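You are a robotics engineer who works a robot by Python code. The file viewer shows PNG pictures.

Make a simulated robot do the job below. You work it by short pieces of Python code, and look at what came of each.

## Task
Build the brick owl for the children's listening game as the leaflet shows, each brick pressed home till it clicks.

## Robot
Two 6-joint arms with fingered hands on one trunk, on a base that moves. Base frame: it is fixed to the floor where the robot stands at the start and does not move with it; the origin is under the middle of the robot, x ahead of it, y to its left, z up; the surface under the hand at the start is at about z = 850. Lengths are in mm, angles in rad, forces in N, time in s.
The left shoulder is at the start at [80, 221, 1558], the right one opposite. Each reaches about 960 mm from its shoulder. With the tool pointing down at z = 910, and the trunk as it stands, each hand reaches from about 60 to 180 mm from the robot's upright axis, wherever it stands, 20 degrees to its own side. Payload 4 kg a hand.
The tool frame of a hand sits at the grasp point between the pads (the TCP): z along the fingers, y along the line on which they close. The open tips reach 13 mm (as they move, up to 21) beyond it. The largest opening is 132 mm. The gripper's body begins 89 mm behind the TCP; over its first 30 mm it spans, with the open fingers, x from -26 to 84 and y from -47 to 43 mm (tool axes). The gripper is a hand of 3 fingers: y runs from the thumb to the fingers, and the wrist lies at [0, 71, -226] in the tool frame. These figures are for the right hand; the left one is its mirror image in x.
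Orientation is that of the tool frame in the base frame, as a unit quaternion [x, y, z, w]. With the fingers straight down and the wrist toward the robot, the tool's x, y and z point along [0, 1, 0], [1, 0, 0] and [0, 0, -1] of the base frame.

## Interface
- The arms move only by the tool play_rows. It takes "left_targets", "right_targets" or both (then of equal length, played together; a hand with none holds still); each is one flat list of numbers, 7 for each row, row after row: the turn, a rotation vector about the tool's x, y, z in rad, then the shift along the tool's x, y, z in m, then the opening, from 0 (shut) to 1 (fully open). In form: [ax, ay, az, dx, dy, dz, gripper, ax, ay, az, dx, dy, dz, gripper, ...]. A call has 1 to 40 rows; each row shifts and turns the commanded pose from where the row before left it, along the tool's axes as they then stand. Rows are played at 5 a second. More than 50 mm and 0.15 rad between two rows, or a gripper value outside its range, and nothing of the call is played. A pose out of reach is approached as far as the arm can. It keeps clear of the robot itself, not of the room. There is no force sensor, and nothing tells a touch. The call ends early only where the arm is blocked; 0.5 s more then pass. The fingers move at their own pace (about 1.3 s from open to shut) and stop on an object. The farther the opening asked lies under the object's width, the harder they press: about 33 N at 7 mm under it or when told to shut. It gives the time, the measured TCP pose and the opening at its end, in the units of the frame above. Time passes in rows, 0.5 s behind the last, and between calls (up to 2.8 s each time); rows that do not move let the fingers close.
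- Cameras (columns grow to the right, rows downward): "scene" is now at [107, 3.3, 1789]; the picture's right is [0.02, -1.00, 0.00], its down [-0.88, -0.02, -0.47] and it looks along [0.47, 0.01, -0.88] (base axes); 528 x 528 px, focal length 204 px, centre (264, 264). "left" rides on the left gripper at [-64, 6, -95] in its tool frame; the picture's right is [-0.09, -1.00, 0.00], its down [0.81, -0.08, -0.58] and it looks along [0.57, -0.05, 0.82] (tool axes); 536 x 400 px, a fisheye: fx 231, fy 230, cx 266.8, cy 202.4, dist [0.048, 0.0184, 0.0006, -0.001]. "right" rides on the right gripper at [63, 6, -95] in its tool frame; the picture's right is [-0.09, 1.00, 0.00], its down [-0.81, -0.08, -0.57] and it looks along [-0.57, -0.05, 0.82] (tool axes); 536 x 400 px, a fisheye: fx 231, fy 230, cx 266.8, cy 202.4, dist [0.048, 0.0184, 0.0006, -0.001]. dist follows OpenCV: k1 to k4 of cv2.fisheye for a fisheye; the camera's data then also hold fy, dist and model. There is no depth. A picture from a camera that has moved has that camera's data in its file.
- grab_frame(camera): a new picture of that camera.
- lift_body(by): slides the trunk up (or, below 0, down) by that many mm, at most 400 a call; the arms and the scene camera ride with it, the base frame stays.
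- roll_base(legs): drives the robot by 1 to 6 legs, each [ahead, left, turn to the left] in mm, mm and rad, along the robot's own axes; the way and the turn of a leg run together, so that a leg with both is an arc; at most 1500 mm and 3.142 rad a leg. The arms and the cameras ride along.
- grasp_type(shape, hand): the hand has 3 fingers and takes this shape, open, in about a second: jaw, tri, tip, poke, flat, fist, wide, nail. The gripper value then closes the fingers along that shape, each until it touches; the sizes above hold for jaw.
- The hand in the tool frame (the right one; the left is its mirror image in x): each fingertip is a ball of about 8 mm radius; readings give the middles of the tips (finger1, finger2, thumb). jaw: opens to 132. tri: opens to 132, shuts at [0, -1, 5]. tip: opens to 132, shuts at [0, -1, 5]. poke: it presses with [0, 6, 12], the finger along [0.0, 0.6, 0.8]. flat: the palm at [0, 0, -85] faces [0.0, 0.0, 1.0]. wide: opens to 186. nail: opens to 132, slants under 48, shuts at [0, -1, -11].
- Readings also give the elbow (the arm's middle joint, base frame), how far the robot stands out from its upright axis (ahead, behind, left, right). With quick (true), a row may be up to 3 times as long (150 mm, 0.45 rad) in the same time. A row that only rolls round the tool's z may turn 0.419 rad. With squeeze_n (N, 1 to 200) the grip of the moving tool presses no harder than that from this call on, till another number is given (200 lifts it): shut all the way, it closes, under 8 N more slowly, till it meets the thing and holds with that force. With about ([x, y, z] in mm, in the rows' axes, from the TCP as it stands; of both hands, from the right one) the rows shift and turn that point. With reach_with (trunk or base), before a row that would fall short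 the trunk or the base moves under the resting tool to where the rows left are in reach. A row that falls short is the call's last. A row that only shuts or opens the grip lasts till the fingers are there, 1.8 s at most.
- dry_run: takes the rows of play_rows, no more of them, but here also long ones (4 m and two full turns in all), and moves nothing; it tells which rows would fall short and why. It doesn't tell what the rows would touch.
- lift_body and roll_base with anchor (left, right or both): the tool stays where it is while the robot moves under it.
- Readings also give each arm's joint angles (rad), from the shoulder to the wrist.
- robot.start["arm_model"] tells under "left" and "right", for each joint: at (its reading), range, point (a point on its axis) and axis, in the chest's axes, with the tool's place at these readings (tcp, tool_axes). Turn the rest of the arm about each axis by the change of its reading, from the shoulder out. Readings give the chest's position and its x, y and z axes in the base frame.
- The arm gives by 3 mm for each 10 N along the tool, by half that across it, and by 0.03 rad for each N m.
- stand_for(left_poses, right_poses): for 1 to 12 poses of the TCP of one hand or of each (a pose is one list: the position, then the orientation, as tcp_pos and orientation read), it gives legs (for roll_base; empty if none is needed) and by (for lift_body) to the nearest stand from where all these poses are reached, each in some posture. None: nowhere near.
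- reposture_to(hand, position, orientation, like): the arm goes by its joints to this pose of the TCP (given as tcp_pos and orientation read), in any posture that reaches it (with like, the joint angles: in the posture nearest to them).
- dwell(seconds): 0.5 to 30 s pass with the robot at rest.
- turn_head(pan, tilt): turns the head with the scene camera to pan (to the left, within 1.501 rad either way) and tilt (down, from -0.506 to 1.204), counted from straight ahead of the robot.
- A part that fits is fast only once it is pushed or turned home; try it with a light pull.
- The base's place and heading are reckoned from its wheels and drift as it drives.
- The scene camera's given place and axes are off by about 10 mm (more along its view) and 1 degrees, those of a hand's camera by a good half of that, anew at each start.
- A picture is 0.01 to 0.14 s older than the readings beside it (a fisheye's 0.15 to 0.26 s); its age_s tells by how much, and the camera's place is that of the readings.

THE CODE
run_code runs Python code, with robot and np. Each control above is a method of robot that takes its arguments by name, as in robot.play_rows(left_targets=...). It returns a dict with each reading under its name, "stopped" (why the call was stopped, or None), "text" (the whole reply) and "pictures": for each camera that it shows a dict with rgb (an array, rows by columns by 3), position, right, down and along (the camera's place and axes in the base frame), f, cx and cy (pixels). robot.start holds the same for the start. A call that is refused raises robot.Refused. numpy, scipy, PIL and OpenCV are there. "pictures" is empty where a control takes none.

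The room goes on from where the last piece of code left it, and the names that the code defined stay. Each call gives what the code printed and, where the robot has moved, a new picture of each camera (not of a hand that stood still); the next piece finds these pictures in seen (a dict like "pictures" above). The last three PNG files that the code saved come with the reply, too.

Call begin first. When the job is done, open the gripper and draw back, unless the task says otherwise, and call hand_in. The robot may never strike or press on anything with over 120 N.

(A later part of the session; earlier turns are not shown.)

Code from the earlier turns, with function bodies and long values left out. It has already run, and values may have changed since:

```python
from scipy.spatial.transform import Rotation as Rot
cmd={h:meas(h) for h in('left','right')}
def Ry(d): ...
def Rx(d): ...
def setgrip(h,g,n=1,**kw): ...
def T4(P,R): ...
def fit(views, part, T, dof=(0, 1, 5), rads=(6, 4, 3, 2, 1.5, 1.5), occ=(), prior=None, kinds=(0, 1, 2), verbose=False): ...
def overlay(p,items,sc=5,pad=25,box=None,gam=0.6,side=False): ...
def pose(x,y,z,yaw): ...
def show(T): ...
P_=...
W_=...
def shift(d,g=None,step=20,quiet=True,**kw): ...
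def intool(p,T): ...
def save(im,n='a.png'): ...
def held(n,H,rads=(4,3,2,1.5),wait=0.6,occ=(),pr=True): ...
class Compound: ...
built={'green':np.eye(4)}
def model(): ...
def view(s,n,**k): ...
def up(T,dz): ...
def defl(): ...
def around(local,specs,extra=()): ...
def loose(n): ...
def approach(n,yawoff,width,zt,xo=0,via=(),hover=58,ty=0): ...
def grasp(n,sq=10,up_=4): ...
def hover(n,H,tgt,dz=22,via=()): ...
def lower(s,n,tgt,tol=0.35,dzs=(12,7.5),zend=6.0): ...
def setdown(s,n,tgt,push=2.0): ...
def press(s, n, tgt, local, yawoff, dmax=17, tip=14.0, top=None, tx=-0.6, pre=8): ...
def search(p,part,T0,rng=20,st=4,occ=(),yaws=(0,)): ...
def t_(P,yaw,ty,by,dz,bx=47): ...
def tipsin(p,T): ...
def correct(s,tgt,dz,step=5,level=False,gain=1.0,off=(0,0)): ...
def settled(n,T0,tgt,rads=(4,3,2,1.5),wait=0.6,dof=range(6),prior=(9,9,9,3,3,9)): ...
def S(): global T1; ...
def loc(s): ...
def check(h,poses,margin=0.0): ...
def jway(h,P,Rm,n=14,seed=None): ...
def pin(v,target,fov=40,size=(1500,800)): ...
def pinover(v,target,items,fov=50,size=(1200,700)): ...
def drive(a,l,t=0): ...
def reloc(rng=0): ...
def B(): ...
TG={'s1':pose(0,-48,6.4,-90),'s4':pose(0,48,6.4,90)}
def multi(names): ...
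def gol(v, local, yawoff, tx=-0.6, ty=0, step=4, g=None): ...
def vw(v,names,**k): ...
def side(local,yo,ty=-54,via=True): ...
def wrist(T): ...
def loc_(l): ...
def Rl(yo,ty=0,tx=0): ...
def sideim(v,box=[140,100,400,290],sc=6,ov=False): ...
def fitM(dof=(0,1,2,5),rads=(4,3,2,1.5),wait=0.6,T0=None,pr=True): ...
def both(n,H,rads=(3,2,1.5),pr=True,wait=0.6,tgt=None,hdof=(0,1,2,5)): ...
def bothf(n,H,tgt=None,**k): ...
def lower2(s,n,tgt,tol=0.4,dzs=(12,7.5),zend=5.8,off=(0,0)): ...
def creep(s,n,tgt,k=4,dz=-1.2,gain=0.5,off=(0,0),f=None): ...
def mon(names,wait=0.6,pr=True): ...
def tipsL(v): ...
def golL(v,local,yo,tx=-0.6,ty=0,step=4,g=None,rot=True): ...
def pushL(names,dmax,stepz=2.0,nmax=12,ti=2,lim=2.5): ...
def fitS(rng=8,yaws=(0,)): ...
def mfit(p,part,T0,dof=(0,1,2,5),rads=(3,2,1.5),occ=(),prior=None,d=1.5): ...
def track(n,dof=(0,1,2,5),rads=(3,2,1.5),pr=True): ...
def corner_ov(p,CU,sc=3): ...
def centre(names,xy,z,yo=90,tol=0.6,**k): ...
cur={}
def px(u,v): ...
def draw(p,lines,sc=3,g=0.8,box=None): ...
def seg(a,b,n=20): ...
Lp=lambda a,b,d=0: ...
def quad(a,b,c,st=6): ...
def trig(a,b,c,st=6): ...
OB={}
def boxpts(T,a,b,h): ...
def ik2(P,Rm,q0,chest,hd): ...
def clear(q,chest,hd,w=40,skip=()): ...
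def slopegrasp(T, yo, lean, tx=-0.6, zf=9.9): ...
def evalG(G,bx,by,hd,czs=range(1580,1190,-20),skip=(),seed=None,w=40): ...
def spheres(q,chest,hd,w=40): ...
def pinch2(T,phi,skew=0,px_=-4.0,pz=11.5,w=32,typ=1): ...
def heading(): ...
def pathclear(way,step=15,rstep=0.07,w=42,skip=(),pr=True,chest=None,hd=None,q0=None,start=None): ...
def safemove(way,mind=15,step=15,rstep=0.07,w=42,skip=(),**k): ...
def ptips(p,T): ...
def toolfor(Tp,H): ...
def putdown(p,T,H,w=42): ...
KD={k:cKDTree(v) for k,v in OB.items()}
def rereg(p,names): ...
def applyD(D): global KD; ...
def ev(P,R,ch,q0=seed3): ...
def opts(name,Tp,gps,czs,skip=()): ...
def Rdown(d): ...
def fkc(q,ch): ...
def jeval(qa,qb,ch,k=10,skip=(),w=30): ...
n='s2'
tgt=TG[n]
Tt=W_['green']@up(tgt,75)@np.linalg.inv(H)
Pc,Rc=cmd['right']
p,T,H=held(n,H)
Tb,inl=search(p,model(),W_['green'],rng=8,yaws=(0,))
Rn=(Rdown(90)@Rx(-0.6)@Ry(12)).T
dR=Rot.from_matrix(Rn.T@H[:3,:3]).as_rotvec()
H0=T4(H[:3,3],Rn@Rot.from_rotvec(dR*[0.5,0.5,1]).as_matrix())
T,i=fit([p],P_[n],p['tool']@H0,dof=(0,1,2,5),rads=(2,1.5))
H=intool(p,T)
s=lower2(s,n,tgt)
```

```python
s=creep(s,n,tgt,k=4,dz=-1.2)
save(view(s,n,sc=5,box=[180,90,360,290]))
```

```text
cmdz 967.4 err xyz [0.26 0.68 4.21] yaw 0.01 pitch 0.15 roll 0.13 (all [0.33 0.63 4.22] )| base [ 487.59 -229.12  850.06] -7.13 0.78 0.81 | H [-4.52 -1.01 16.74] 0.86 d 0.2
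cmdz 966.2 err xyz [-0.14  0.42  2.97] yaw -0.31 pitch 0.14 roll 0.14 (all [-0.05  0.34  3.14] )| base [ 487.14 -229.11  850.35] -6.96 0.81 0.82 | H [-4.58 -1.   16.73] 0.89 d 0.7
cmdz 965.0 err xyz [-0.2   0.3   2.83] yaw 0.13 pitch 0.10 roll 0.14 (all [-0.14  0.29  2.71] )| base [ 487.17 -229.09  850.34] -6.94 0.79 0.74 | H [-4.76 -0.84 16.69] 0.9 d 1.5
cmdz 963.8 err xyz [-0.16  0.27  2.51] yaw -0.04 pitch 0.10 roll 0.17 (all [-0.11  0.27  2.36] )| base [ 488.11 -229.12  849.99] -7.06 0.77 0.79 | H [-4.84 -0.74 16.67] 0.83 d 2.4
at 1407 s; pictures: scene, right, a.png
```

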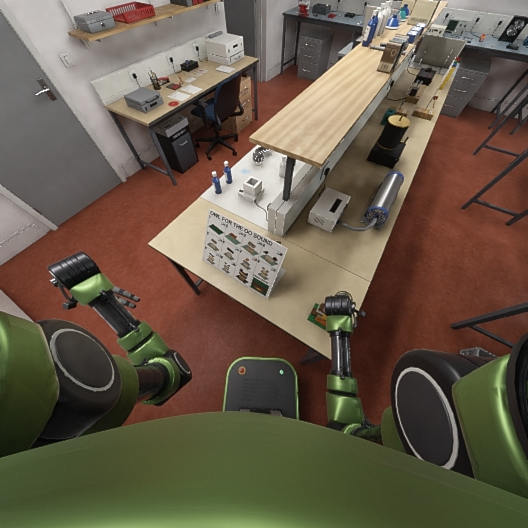

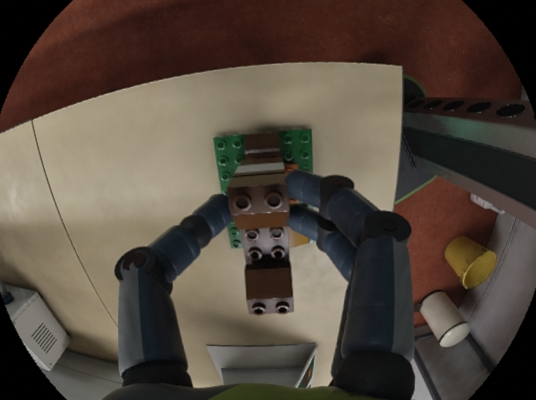

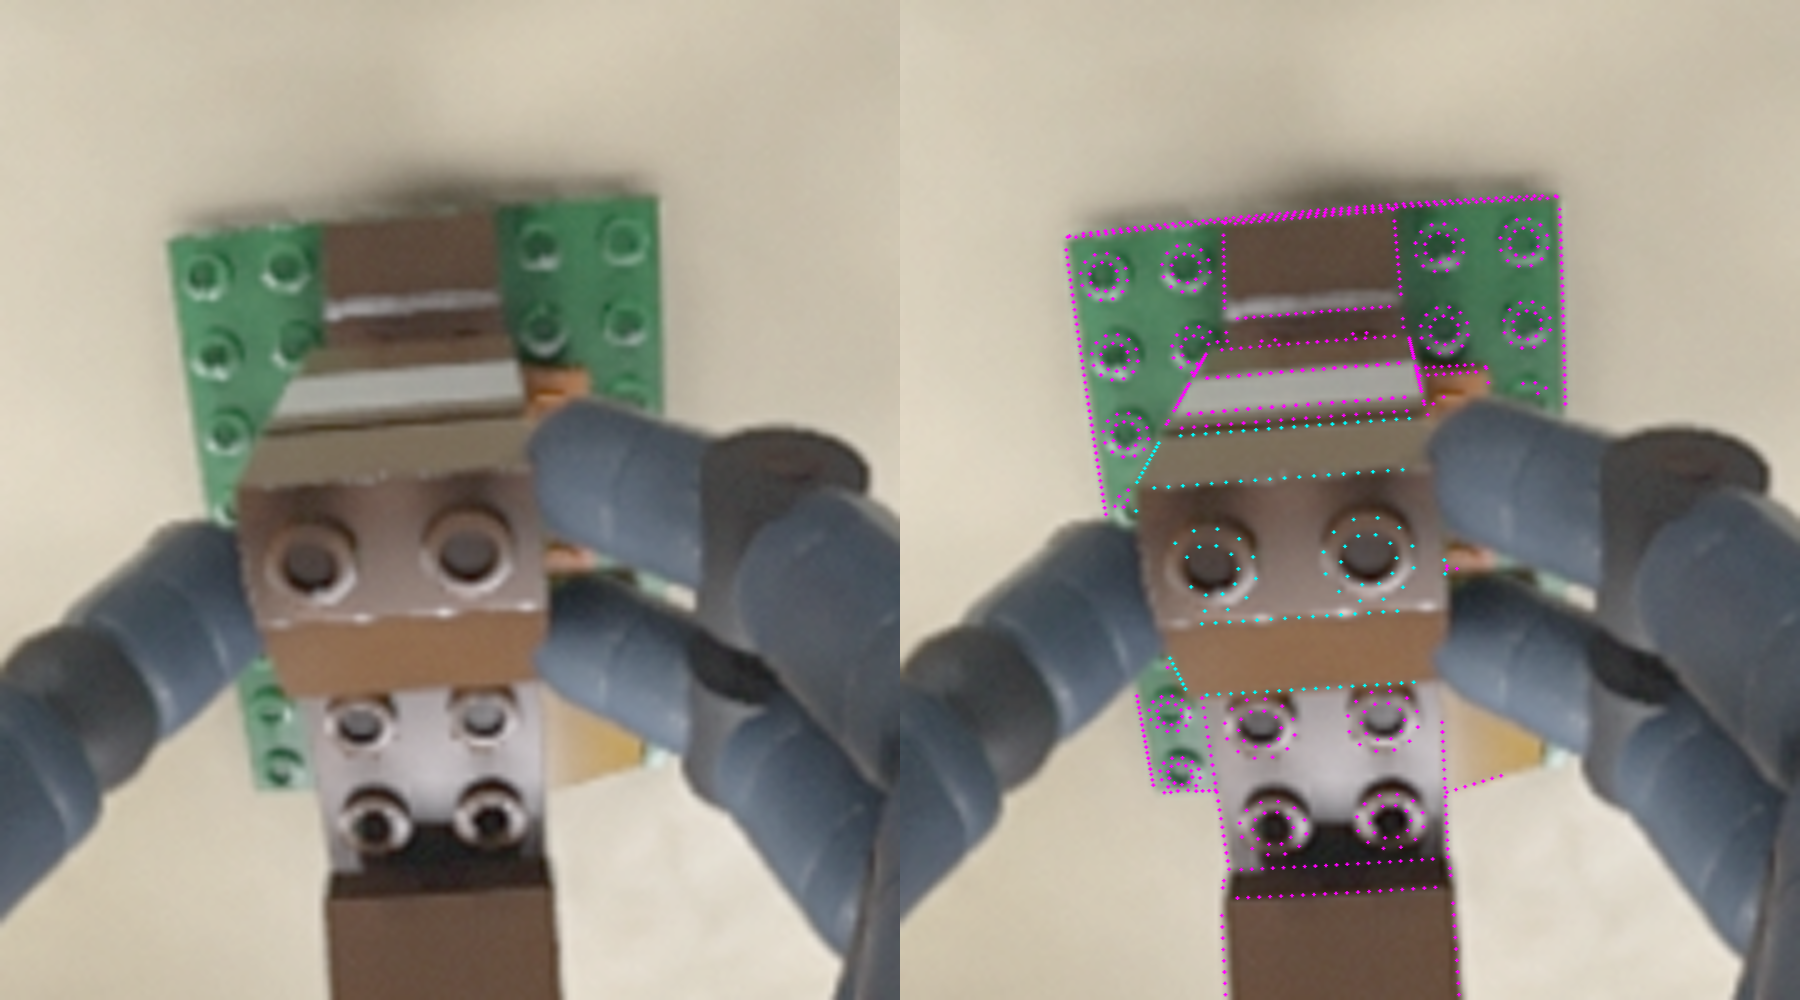

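```python
setgrip('right',0.0,squeeze_n=20); s=both(n,s['H'],tgt=tgt)
for k in range(9):
    if k==2: setgrip('right',0.0,squeeze_n=35)
    shift([0,0,-1.4],step=1.4); s=both(n,s['H'],tgt=tgt); print('   w',s['p']['w'],ptips(s['p'],s['Th']))
    if defl()>11 or s['H'][2,3]<13 or s['err'][2,3]<0.8: break
save(view(s,n,sc=5,box=[180,90,360,290]))
```

```text
cmdz 963.8 err xyz [-0.46  0.2   2.63] yaw 0.53 pitch 0.17 roll 0.15 (all [-0.35  0.18  2.59] )| base [ 488.13 -229.09  849.95] -7.00 0.76 0.76 | H [-4.73 -0.27 16.31] 0.8 d 2.3
cmdz 962.4 err xyz [-0.46  0.11  2.51] yaw 1.08 pitch 0.10 roll 0.13 (all [-0.43  0.03  2.62] )| base [ 487.19 -228.34  849.55] -7.03 0.78 0.74 | H [-4.56 -0.13 15.9 ] 0.69 d 2.3
   w 29.4 [[-13.5, 21.0, 14.4], [9.7, 19.8, 9.2], [-2.4, -21.9, 13.0]]
cmdz 961.0 err xyz [-0.5   0.18  2.52] yaw 0.61 pitch 0.06 roll 0.08 (all [-0.4   0.16  2.49] )| base [ 487.26 -228.35  849.56] -6.97 0.77 0.76 | H [-4.47 -0.21 15.9 ] 0.76 d 3.5
   w 29.4 [[-13.6, 21.0, 14.3], [9.7, 19.9, 9.2], [-2.1, -21.8, 13.0]]
cmdz 959.6 err xyz [-0.9  -0.13  2.76] yaw 1.26 pitch -0.15 roll 0.03 (all [-0.77 -0.11  2.63] )| base [ 486.84 -229.33  850.19] -6.94 0.78 0.76 | H [-4.16  0.3  14.68] 0.72 d 4.6
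   w 30.0 [[-13.7, 20.0, 14.1], [9.8, 19.4, 8.0], [-1.3, -22.3, 13.1]]
cmdz 958.2 err xyz [-0.94 -0.15  1.03] yaw 1.66 pitch -0.09 roll -0.04 (all [-0.88 -0.14  0.93] )| base [ 486.98 -228.47  850.24] -7.01 0.79 0.78 | H [-4.16  0.43 14.87] 0.65 d 4.2
   w 30.0 [[-13.5, 21.1, 14.0], [10.0, 19.2, 8.1], [-1.5, -22.4, 13.2]]
cmdz 956.8 err xyz [-0.72  0.09  0.61] yaw 1.40 pitch -0.11 roll -0.14 (all [-0.66  0.12  0.47] )| base [ 487.02 -228.49  850.16] -7.01 0.77 0.76 | H [-4.34  0.29 14.95] 0.72 d 5.2
   w 30.0 [[-13.3, 19.5, 13.9], [9.7, 19.4, 8.3], [-1.5, -22.3, 13.4]]
at 1413 s; pictures: scene, right, a.png
```

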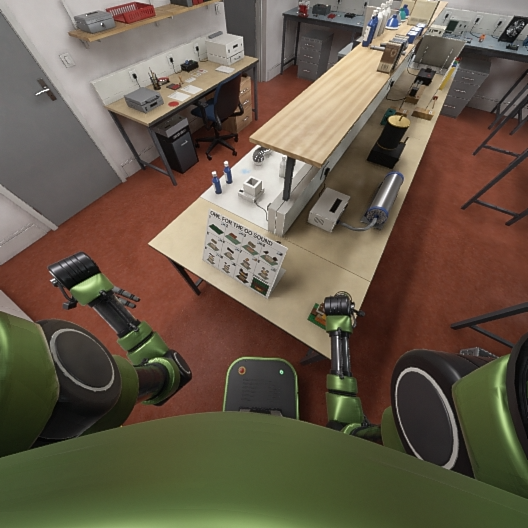

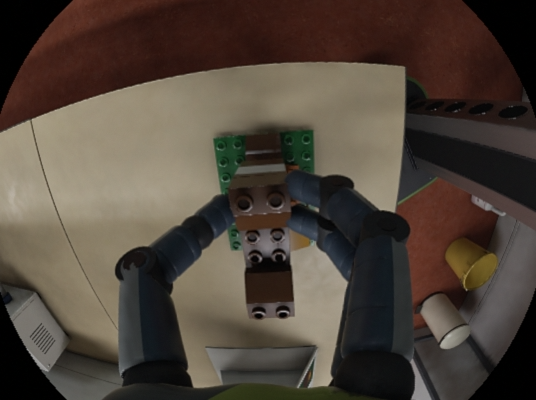

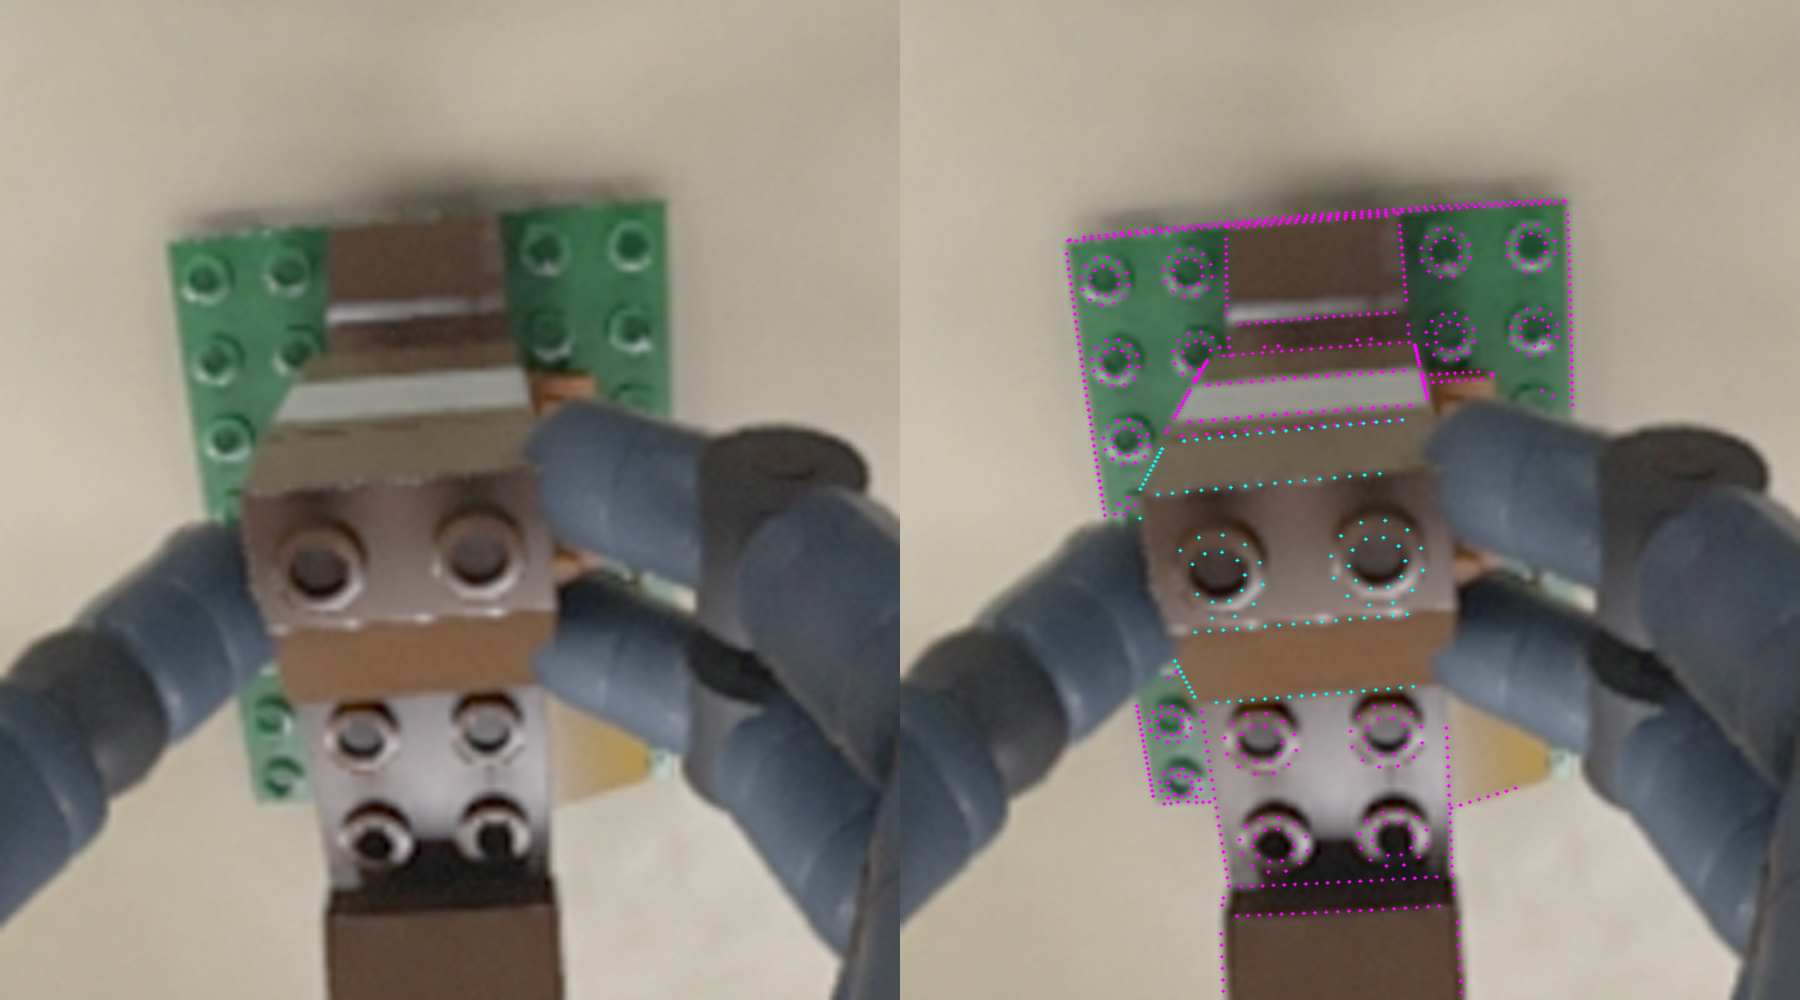

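```python
for k in range(3):
    shift([0,0,-1.3],step=1.3); s=both(n,s['H'],tgt=tgt)
shift([0,0,defl()-1.5],step=0.9); s=both(n,s['H'],tgt=tgt)
setgrip('right',0.0,squeeze_n=8)
setgrip('right',46/132,n=4,squeeze_n=200)
built.pop('s3'); cur['s2']=up(TG['s2'],0.4); v=mon(['s2','s3'])
shift([0,0,8],step=2); v=mon(['s2','s3'])
shift([0,0,25],step=5); v=mon(['s2','s3'])
print(P_['s3'].studs, P_['s3'].H, P_['s3'].D)
save(vw(v,['s2','s3'],side=True,sc=5))
```

```text
cmdz 955.5 err xyz [-0.48  0.16  0.36] yaw 0.93 pitch -0.07 roll -0.18 (all [-0.36  0.2   0.18] )| base [ 486.97 -228.99  849.79] -7.07 0.78 0.76 | H [-4.37 -0.05 15.09] 0.74 d 6.3
cmdz 954.2 err xyz [-0.36  0.17  0.3 ] yaw 1.27 pitch -0.16 roll -0.09 (all [-0.25  0.24  0.04] )| base [ 486.87 -229.05  849.95] -7.08 0.78 0.74 | H [-4.37 -0.13 14.81] 0.65 d 7.4
cmdz 952.9 err xyz [-0.27  0.14  0.08] yaw 1.53 pitch -0.07 roll -0.13 (all [-0.19  0.14  0.06] )| base [ 487.12 -228.37  850.16] -6.99 0.79 0.76 | H [-4.18 -0.27 14.52] 0.67 d 8.4
cmdz 959.8 err xyz [-0.41  0.21  0.21] yaw 1.47 pitch 0.16 roll -0.05 (all [-0.32  0.23  0.1 ] )| base [ 487.16 -228.36  849.3 ] -6.84 0.8 0.78 | H [-4.51 -0.26 15.  ] 0.7 d 0.7
d -0.7 tcp [ -1.16 -33.7  109.42] w 45.4 base [ 487.82 -229.17] 0.75  | s2 -x 0.41 +x 0.75 -y 0.77 +y 0.40 (0.80) | s3 -x 3.51 +x 3.12 -y 2.89 +y 3.74 (0.85)
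d -0.8 tcp [ -1.49 -33.86 118.14] w 45.4 base [ 487.44 -228.54] 0.77  | s2 -x 0.62 +x 0.94 -y 1.02 +y 0.54 (0.75) | s3 -x 3.14 +x 3.18 -y 2.80 +y 3.51 (0.86)
d -0.5 tcp [ -0.52 -33.48 142.97] w 45.4 base [ 487.27 -229.85] 0.78  | s2 -x 0.80 +x 1.01 -y 0.94 +y 0.87 (0.73) | s3 -x 3.30 +x 2.73 -y 2.76 +y 3.28 (0.83)
[[-8.  -8.  19.2]
 [-8.   8.  19.2]] 19.2 {'pitch': 16.0, 'gap': 0.2, 'H': 19.2, 'h': 6.4, 'sh': 4.55, 'ro': 4.6, 'ri': 2.8, 'lip': 6.4}
at 1426 s; pictures: scene, right, a.png
```

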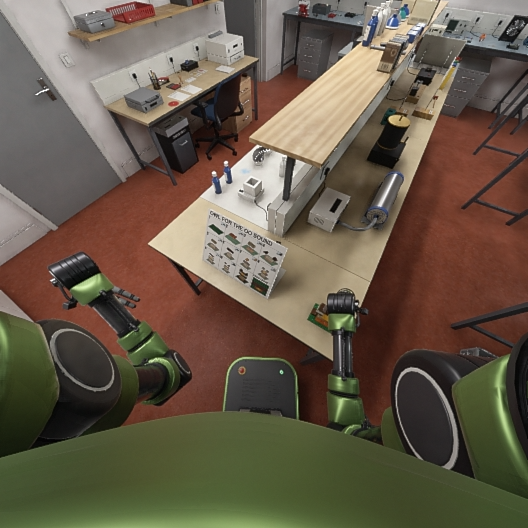

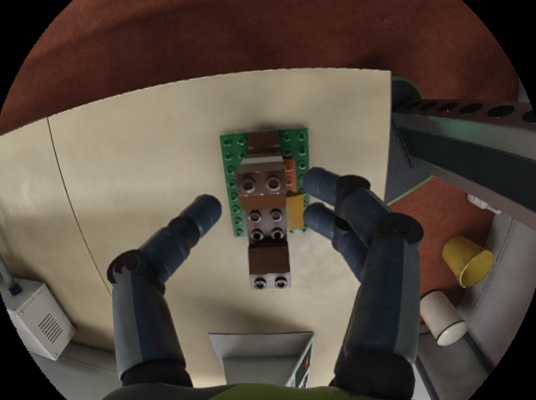

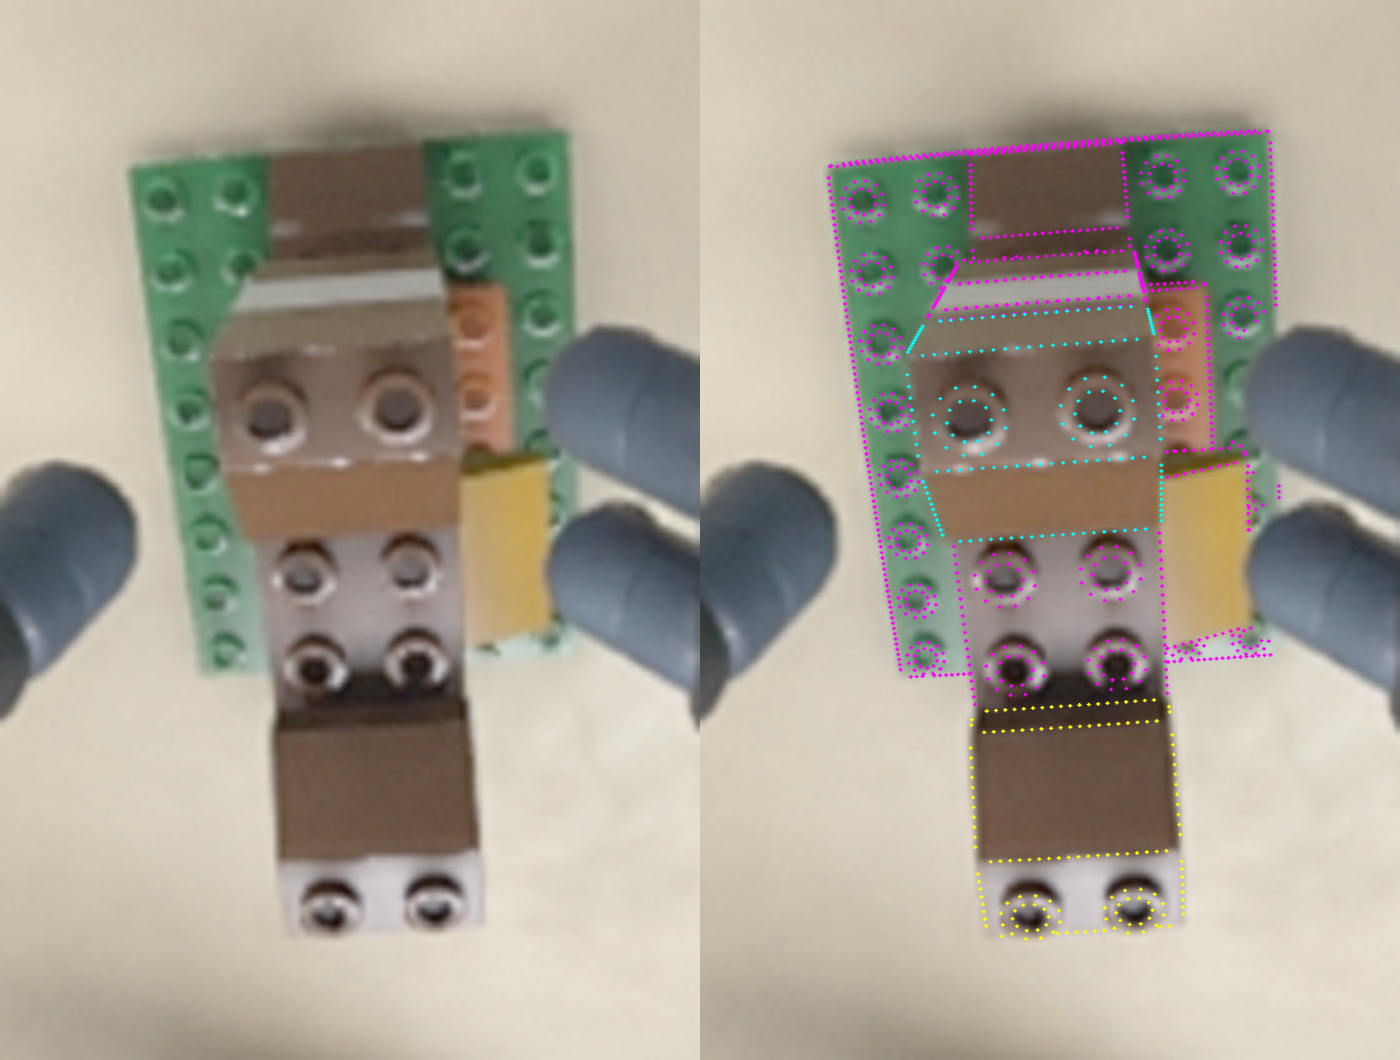

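```python
built['s2']=TG['s2']; cur.pop('s2'); n='s3'; tgt=TG[n]
golL(v,[0,-33,150],180,ty=8,step=6); v=mon([n])
golL(v,[0,33,146],180,ty=0,step=10); v=mon([n])
golL(v,[0,33,128],180,ty=0,step=5); v=mon([n])
T6,i=fit([v],P_[n],cur[n],dof=range(6),rads=(2,1.5),occ=[(model(),np.eye(4))]); print(show(T6),i['inl'])
print(tipsL(v).round(1).tolist())
save(vw(v,[n],side=True,sc=5))
```

```text
d 0.6 tcp [  0.21 -33.8  150.66] w 45.4 base [ 486.81 -228.67] 0.78  | s3 -x 3.06 +x 2.73 -y 2.66 +y 3.14 (0.87)
d 0.1 tcp [ -1.42  33.62 146.55] w 45.4 base [ 487.27 -228.44] 0.88  | s3 -x 2.46 +x 2.10 -y 2.02 +y 2.54 (0.75)
d 0.7 tcp [  0.54  33.46 127.02] w 45.4 base [ 487.61 -229.01] 0.86  | s3 -x 3.16 +x 2.46 -y 2.68 +y 2.94 (0.79)
xyz [ 0.3  30.8  99.39] yaw -90.96 pitch -1.85 roll 1.92 0.86
[[-30.5, 21.2, 121.7], [-31.4, 45.4, 122.3], [32.3, 33.0, 122.8]]
at 1432 s; pictures: scene, right, a.png
```

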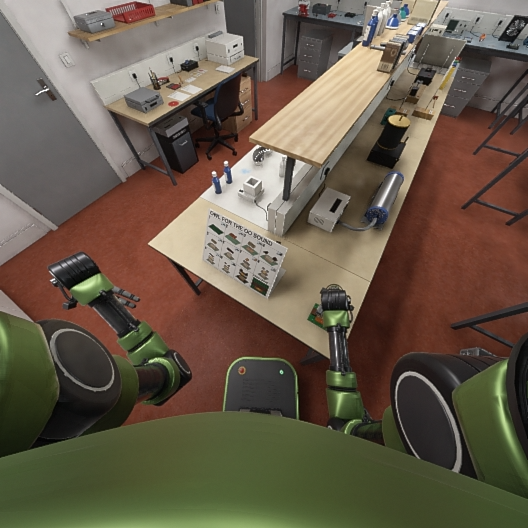

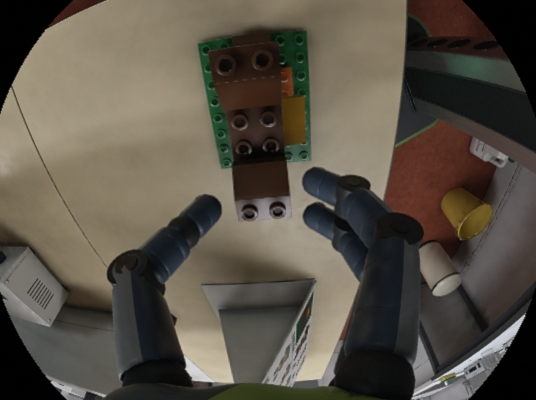

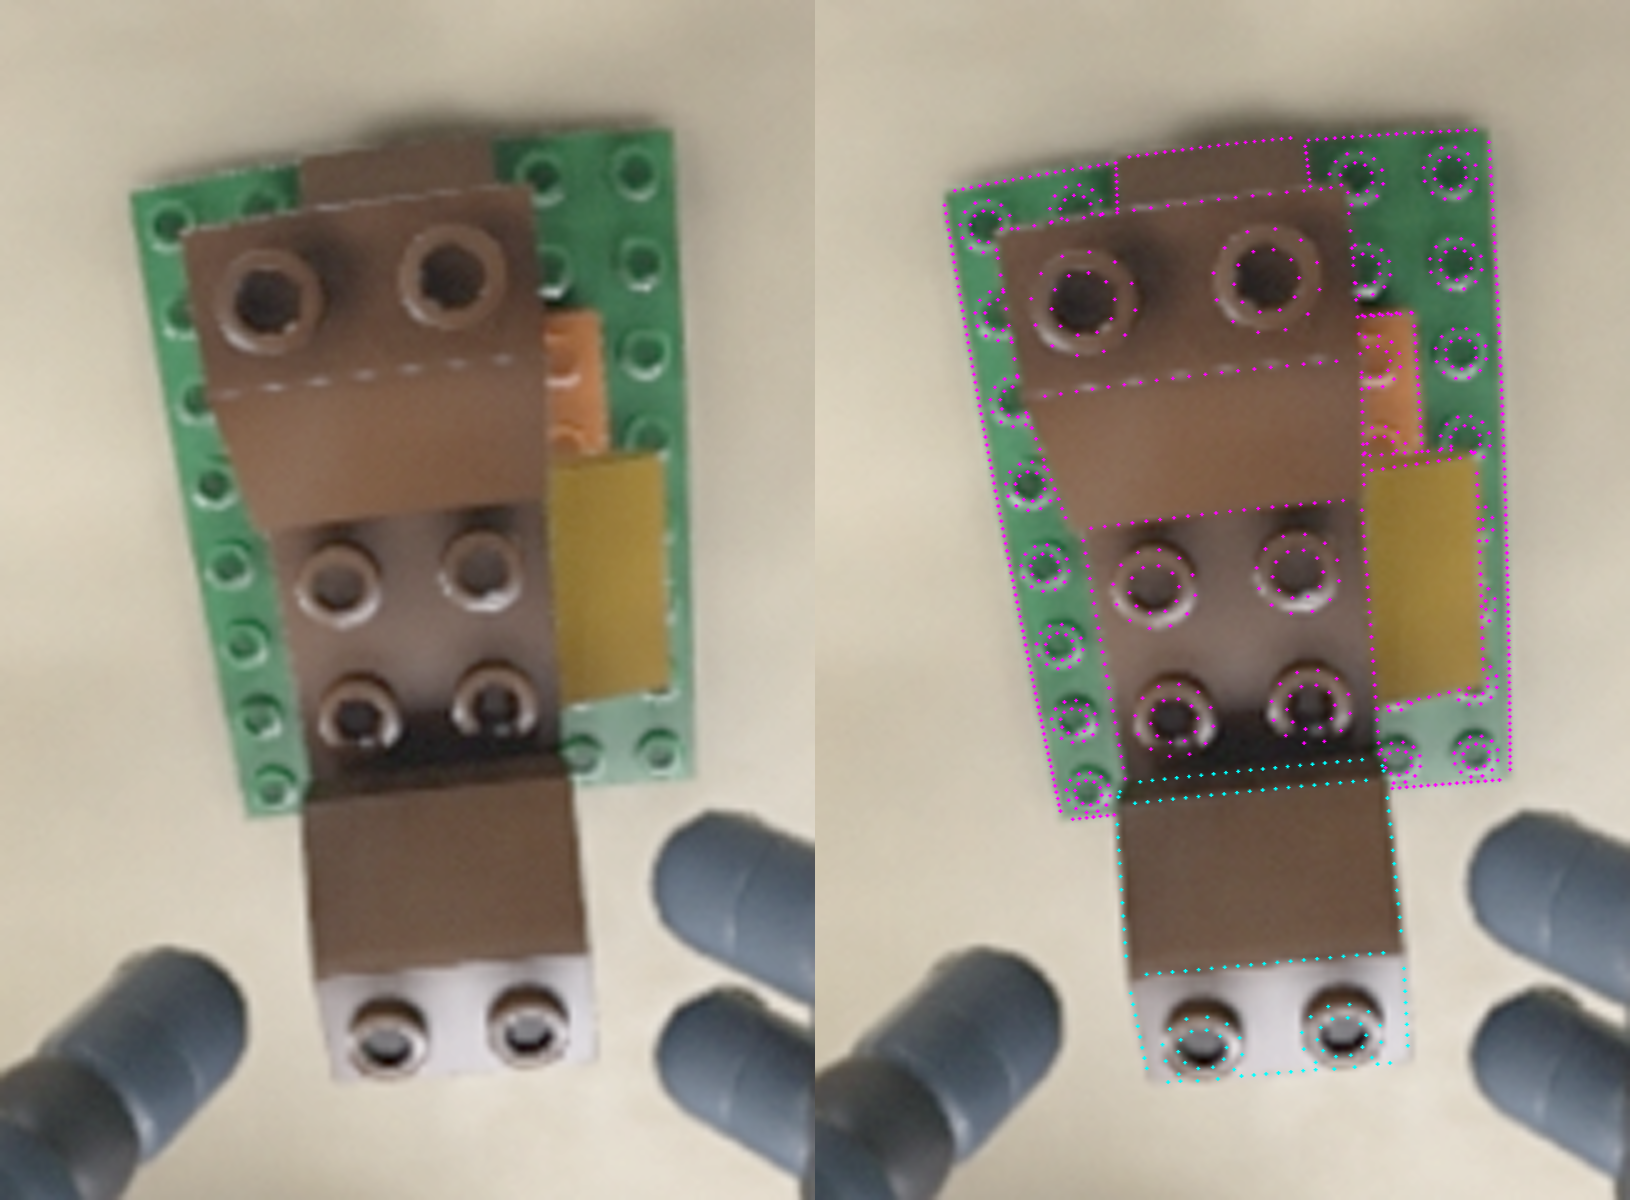

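```python
V=[v]
golL(v,[0,33,150],180,ty=0,step=8); v=mon([n]); V.append(v)
golL(v,[0,80,150],180,ty=10,step=12); v=mon([n]); V.append(v)
golL(v,[0,110,150],180,ty=10,step=12); v=mon([n]); V.append(v)
golL(v,[0,20,150],180,ty=-25,step=12); v=mon([n]); V.append(v)
T6,i=fit(V,P_[n],cur[n],dof=range(6),rads=(3,2,1.5,1.5),occ=[(model(),np.eye(4))]); print(show(T6),i['inl'],i['med'])
M2=Compound([(P_[k],built[k]) for k in built if k!='s2'])
T7,i=fit(V,P_['s2'],TG['s2'],dof=range(6),rads=(3,2,1.5,1.5),occ=[(M2,np.eye(4))]); print(show(T7),i['inl'],i['med'])
save(np.concatenate([sideim(x,box=[170,60,370,330],sc=3) for x in V[2:]],1))
```

```text
d 0.4 tcp [  0.64  32.4  151.19] w 45.4 base [ 487.31 -228.85] 0.84  | s3 -x 2.81 +x 2.00 -y 2.14 +y 2.67 (0.76)
d 0.8 tcp [ -1.53  81.54 149.84] w 45.4 base [ 487.99 -228.23] 0.86  | s3 -x 7.71 +x 5.92 -y 6.46 +y 7.18 (0.71)
d -0.7 tcp [ -0.91 109.13 149.31] w 45.4 base [ 487.33 -229.4 ] 0.8  | s3 -x 9.80 +x 9.41 -y 9.27 +y 9.94 (0.65)
Traceback (most recent call last):
  File "code228", line 5, in <module>
    golL(v,[0,20,150],180,ty=-25,step=12); v=mon([n]); V.append(v)
    ~~~~^^^^^^^^^^^^^^^^^^^^^^^^^^^^^^^^^
  File "code129", line 7, in golL
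    move('right',[(P+Rg@(np.array(local,float)-v['L'][:3,3]),Rn,g)],step=step,quiet=True)
    ~~~~^^^^^^^^^^^^^^^^^^^^^^^^^^^^^^^^^^^^^^^^^^^^^^^^^^^^^^^^^^^^^^^^^^^^^^^^^^^^^^^^^
  File "code12", line 12, in move
    if w>1.5: raise Fail('unreachable %.1f %s'%(w,q))
              ^^^^^^^^^^^^^^^^^^^^^^^^^^^^^^^^^^^^^^^
Fail: unreachable 3.9 [ 0.44 -0.44  0.    2.07  0.34 -0.91 -3.  ]
at 1437 s; pictures: scene, right
```

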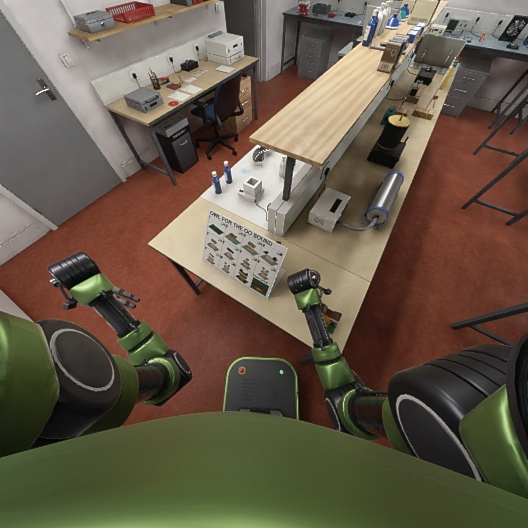

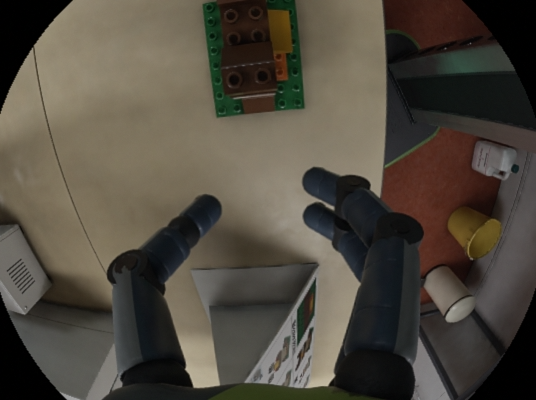

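```python
T6,i=fit(V,P_[n],up(TG[n],3.5),dof=range(6),rads=(4,3,2,1.5,1.5),occ=[(model(),np.eye(4))]); print(show(T6),i['inl'],i['med'])
cur[n]=up(TG[n],3.5)
M2=Compound([(P_[k],built[k]) for k in built if k!='s2'])
T7,i=fit(V,P_['s2'],TG['s2'],dof=range(6),rads=(3,2,1.5,1.5),occ=[(M2,np.eye(4))]); print(show(T7),i['inl'],i['med'])
save(overlay(V[3],[(model(),np.eye(4)),(P_[n],T6)],sc=7,pad=10,side=True))
save(overlay(V[2],[(model(),np.eye(4)),(P_[n],T6)],sc=7,pad=10,side=True),'b.png')
```

```text
xyz [ -0.43  30.64 100.26] yaw -89.27 pitch -0.42 roll -0.27 0.84 0.211
xyz [  0.13 -31.9   95.96] yaw 89.86 pitch -1.64 roll -0.51 0.78 0.249
at 1437 s; pictures: a.png, b.png
```

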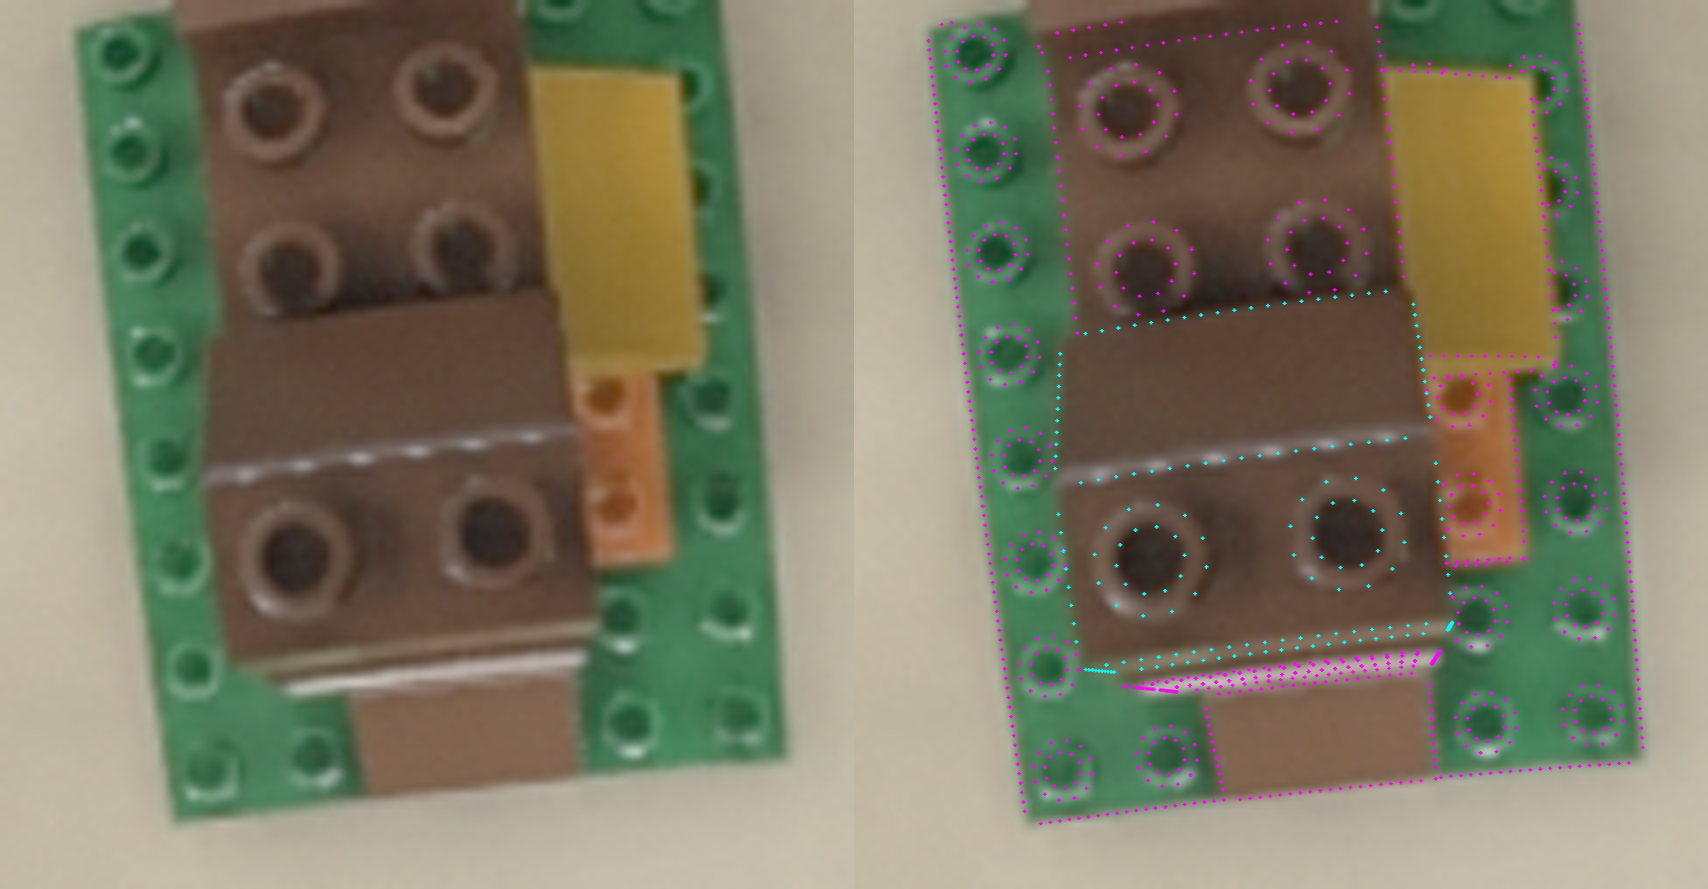

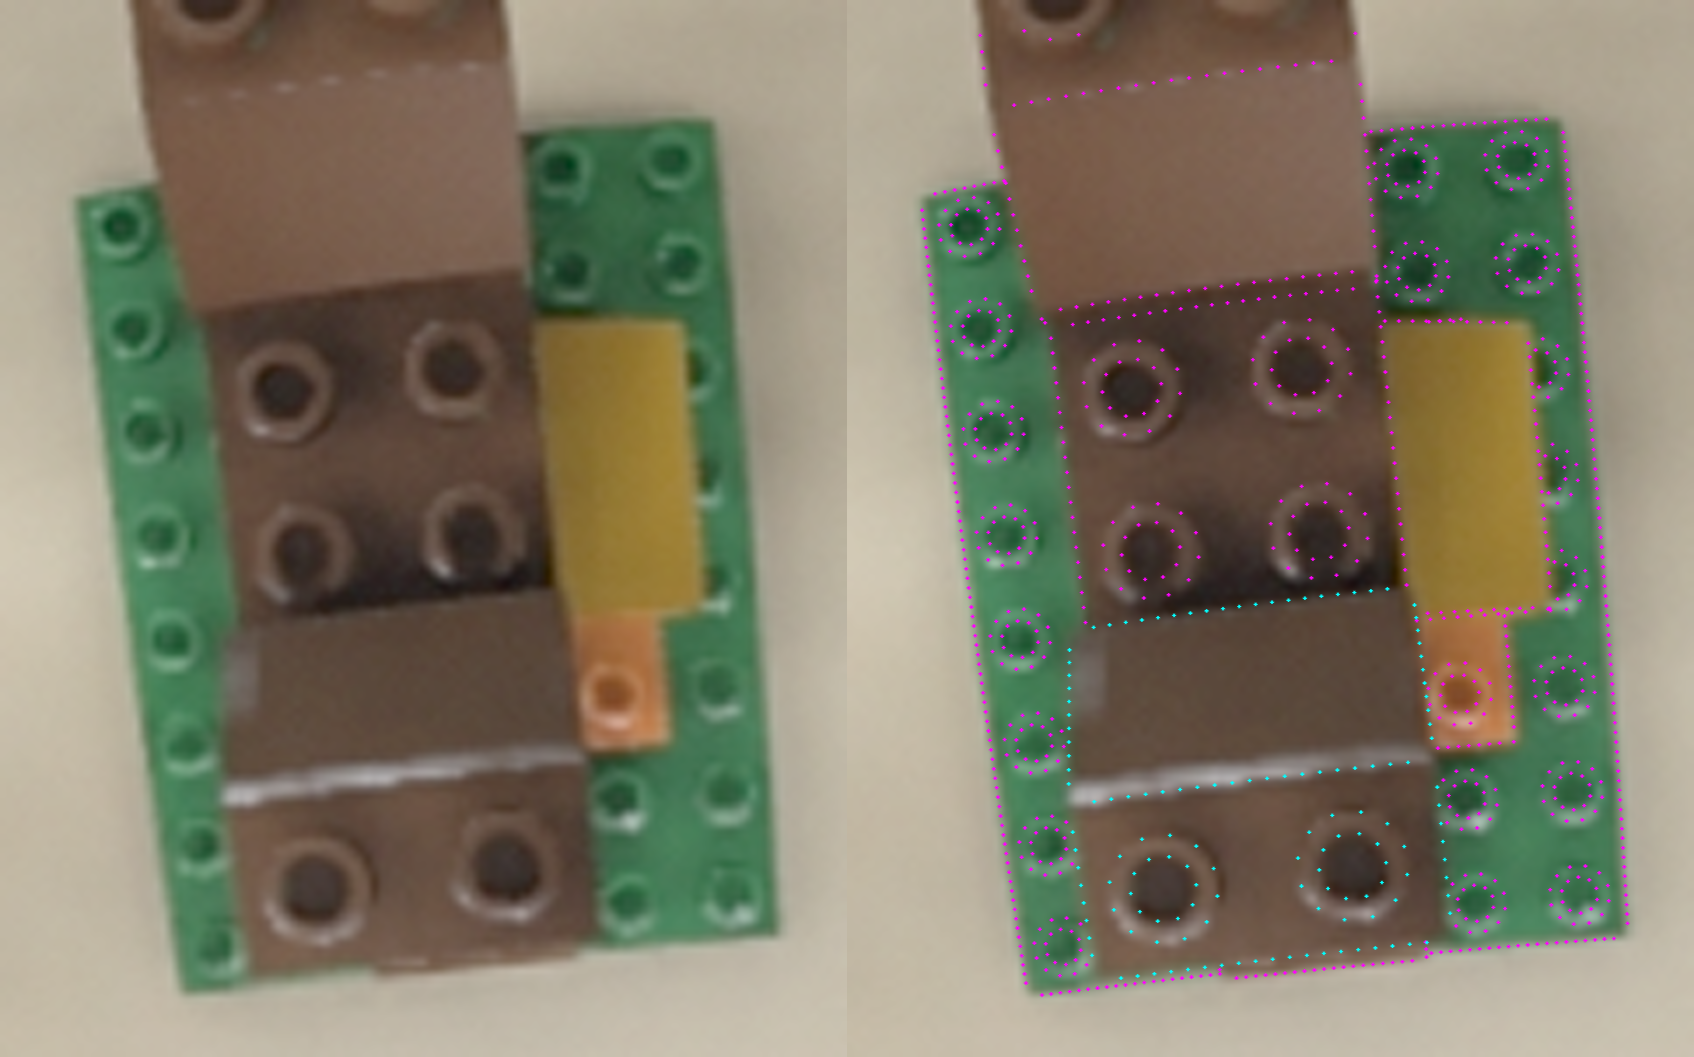

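```python
E0=pose(-0.4,30.65,100.45,-89.3)
def earxy(v,z=100.45):
    T0=E0.copy(); T0[2,3]=z
    T,i=fit([v],P_[n],T0,dof=(0,1,5),rads=(3,2,1.5),occ=[(model(),np.eye(4))]); print('   ear at fixed z',show(T),i['inl']); return T
cur[n]=up(TG[n],3.0)
golL(v,[0,32,149],180,ty=0,step=12); cur[n]=up(TG[n],3.0); v=mon([n]); earxy(v)
golL(v,[-0.4,31.7,128],180,ty=0,step=5); v=mon([n]); earxy(v)
v=centre([n],[-0.4,31.7],113.3,yo=180); E1=earxy(v)
save(overlay(v,[(model(),np.eye(4)),(P_[n],E1)],sc=5,pad=20,side=True))
```

```text
d 0.2 tcp [  0.9   31.75 149.67] w 45.4 base [ 487.58 -228.92] 0.88  | s3 -x 2.64 +x 2.07 -y 2.13 +y 2.57 (0.78)
   ear at fixed z xyz [ -0.41  30.58 100.45] yaw -89.27 pitch 0.00 roll 0.00 0.92
d 0.7 tcp [  0.24  31.03 128.57] w 45.4 base [ 487.83 -228.56] 0.87  | s3 -x 3.84 +x 2.78 -y 3.13 +y 3.48 (0.77)
   ear at fixed z xyz [ -0.34  30.71 100.45] yaw -89.32 pitch 0.00 roll 0.00 0.82
d 0.7 tcp [  0.19  31.   128.64] w 45.4 base [ 487.85 -228.54] 0.87  | s3 -x 2.84 +x 2.52 -y 2.57 +y 2.80 (0.81)
d 0.5 tcp [ -0.51  32.16 116.76] w 45.4 base [ 487.51 -228.3 ] 0.83  | s3 -x 3.50 +x 2.77 -y 2.91 +y 3.36 (0.80)
d 0.8 tcp [ -0.15  31.68 113.28] w 45.4 base [ 488.07 -228.98] 0.85  | s3 -x 3.86 +x 2.83 -y 3.07 +y 3.62 (0.80)
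   tips [[-31.3, 19.5, 108.0], [-32.1, 43.7, 108.7], [31.6, 31.2, 109.0]]
   ear at fixed z xyz [ -0.45  30.73 100.45] yaw -89.34 pitch 0.00 roll 0.00 0.86
at 1444 s; pictures: scene, right, a.png
```

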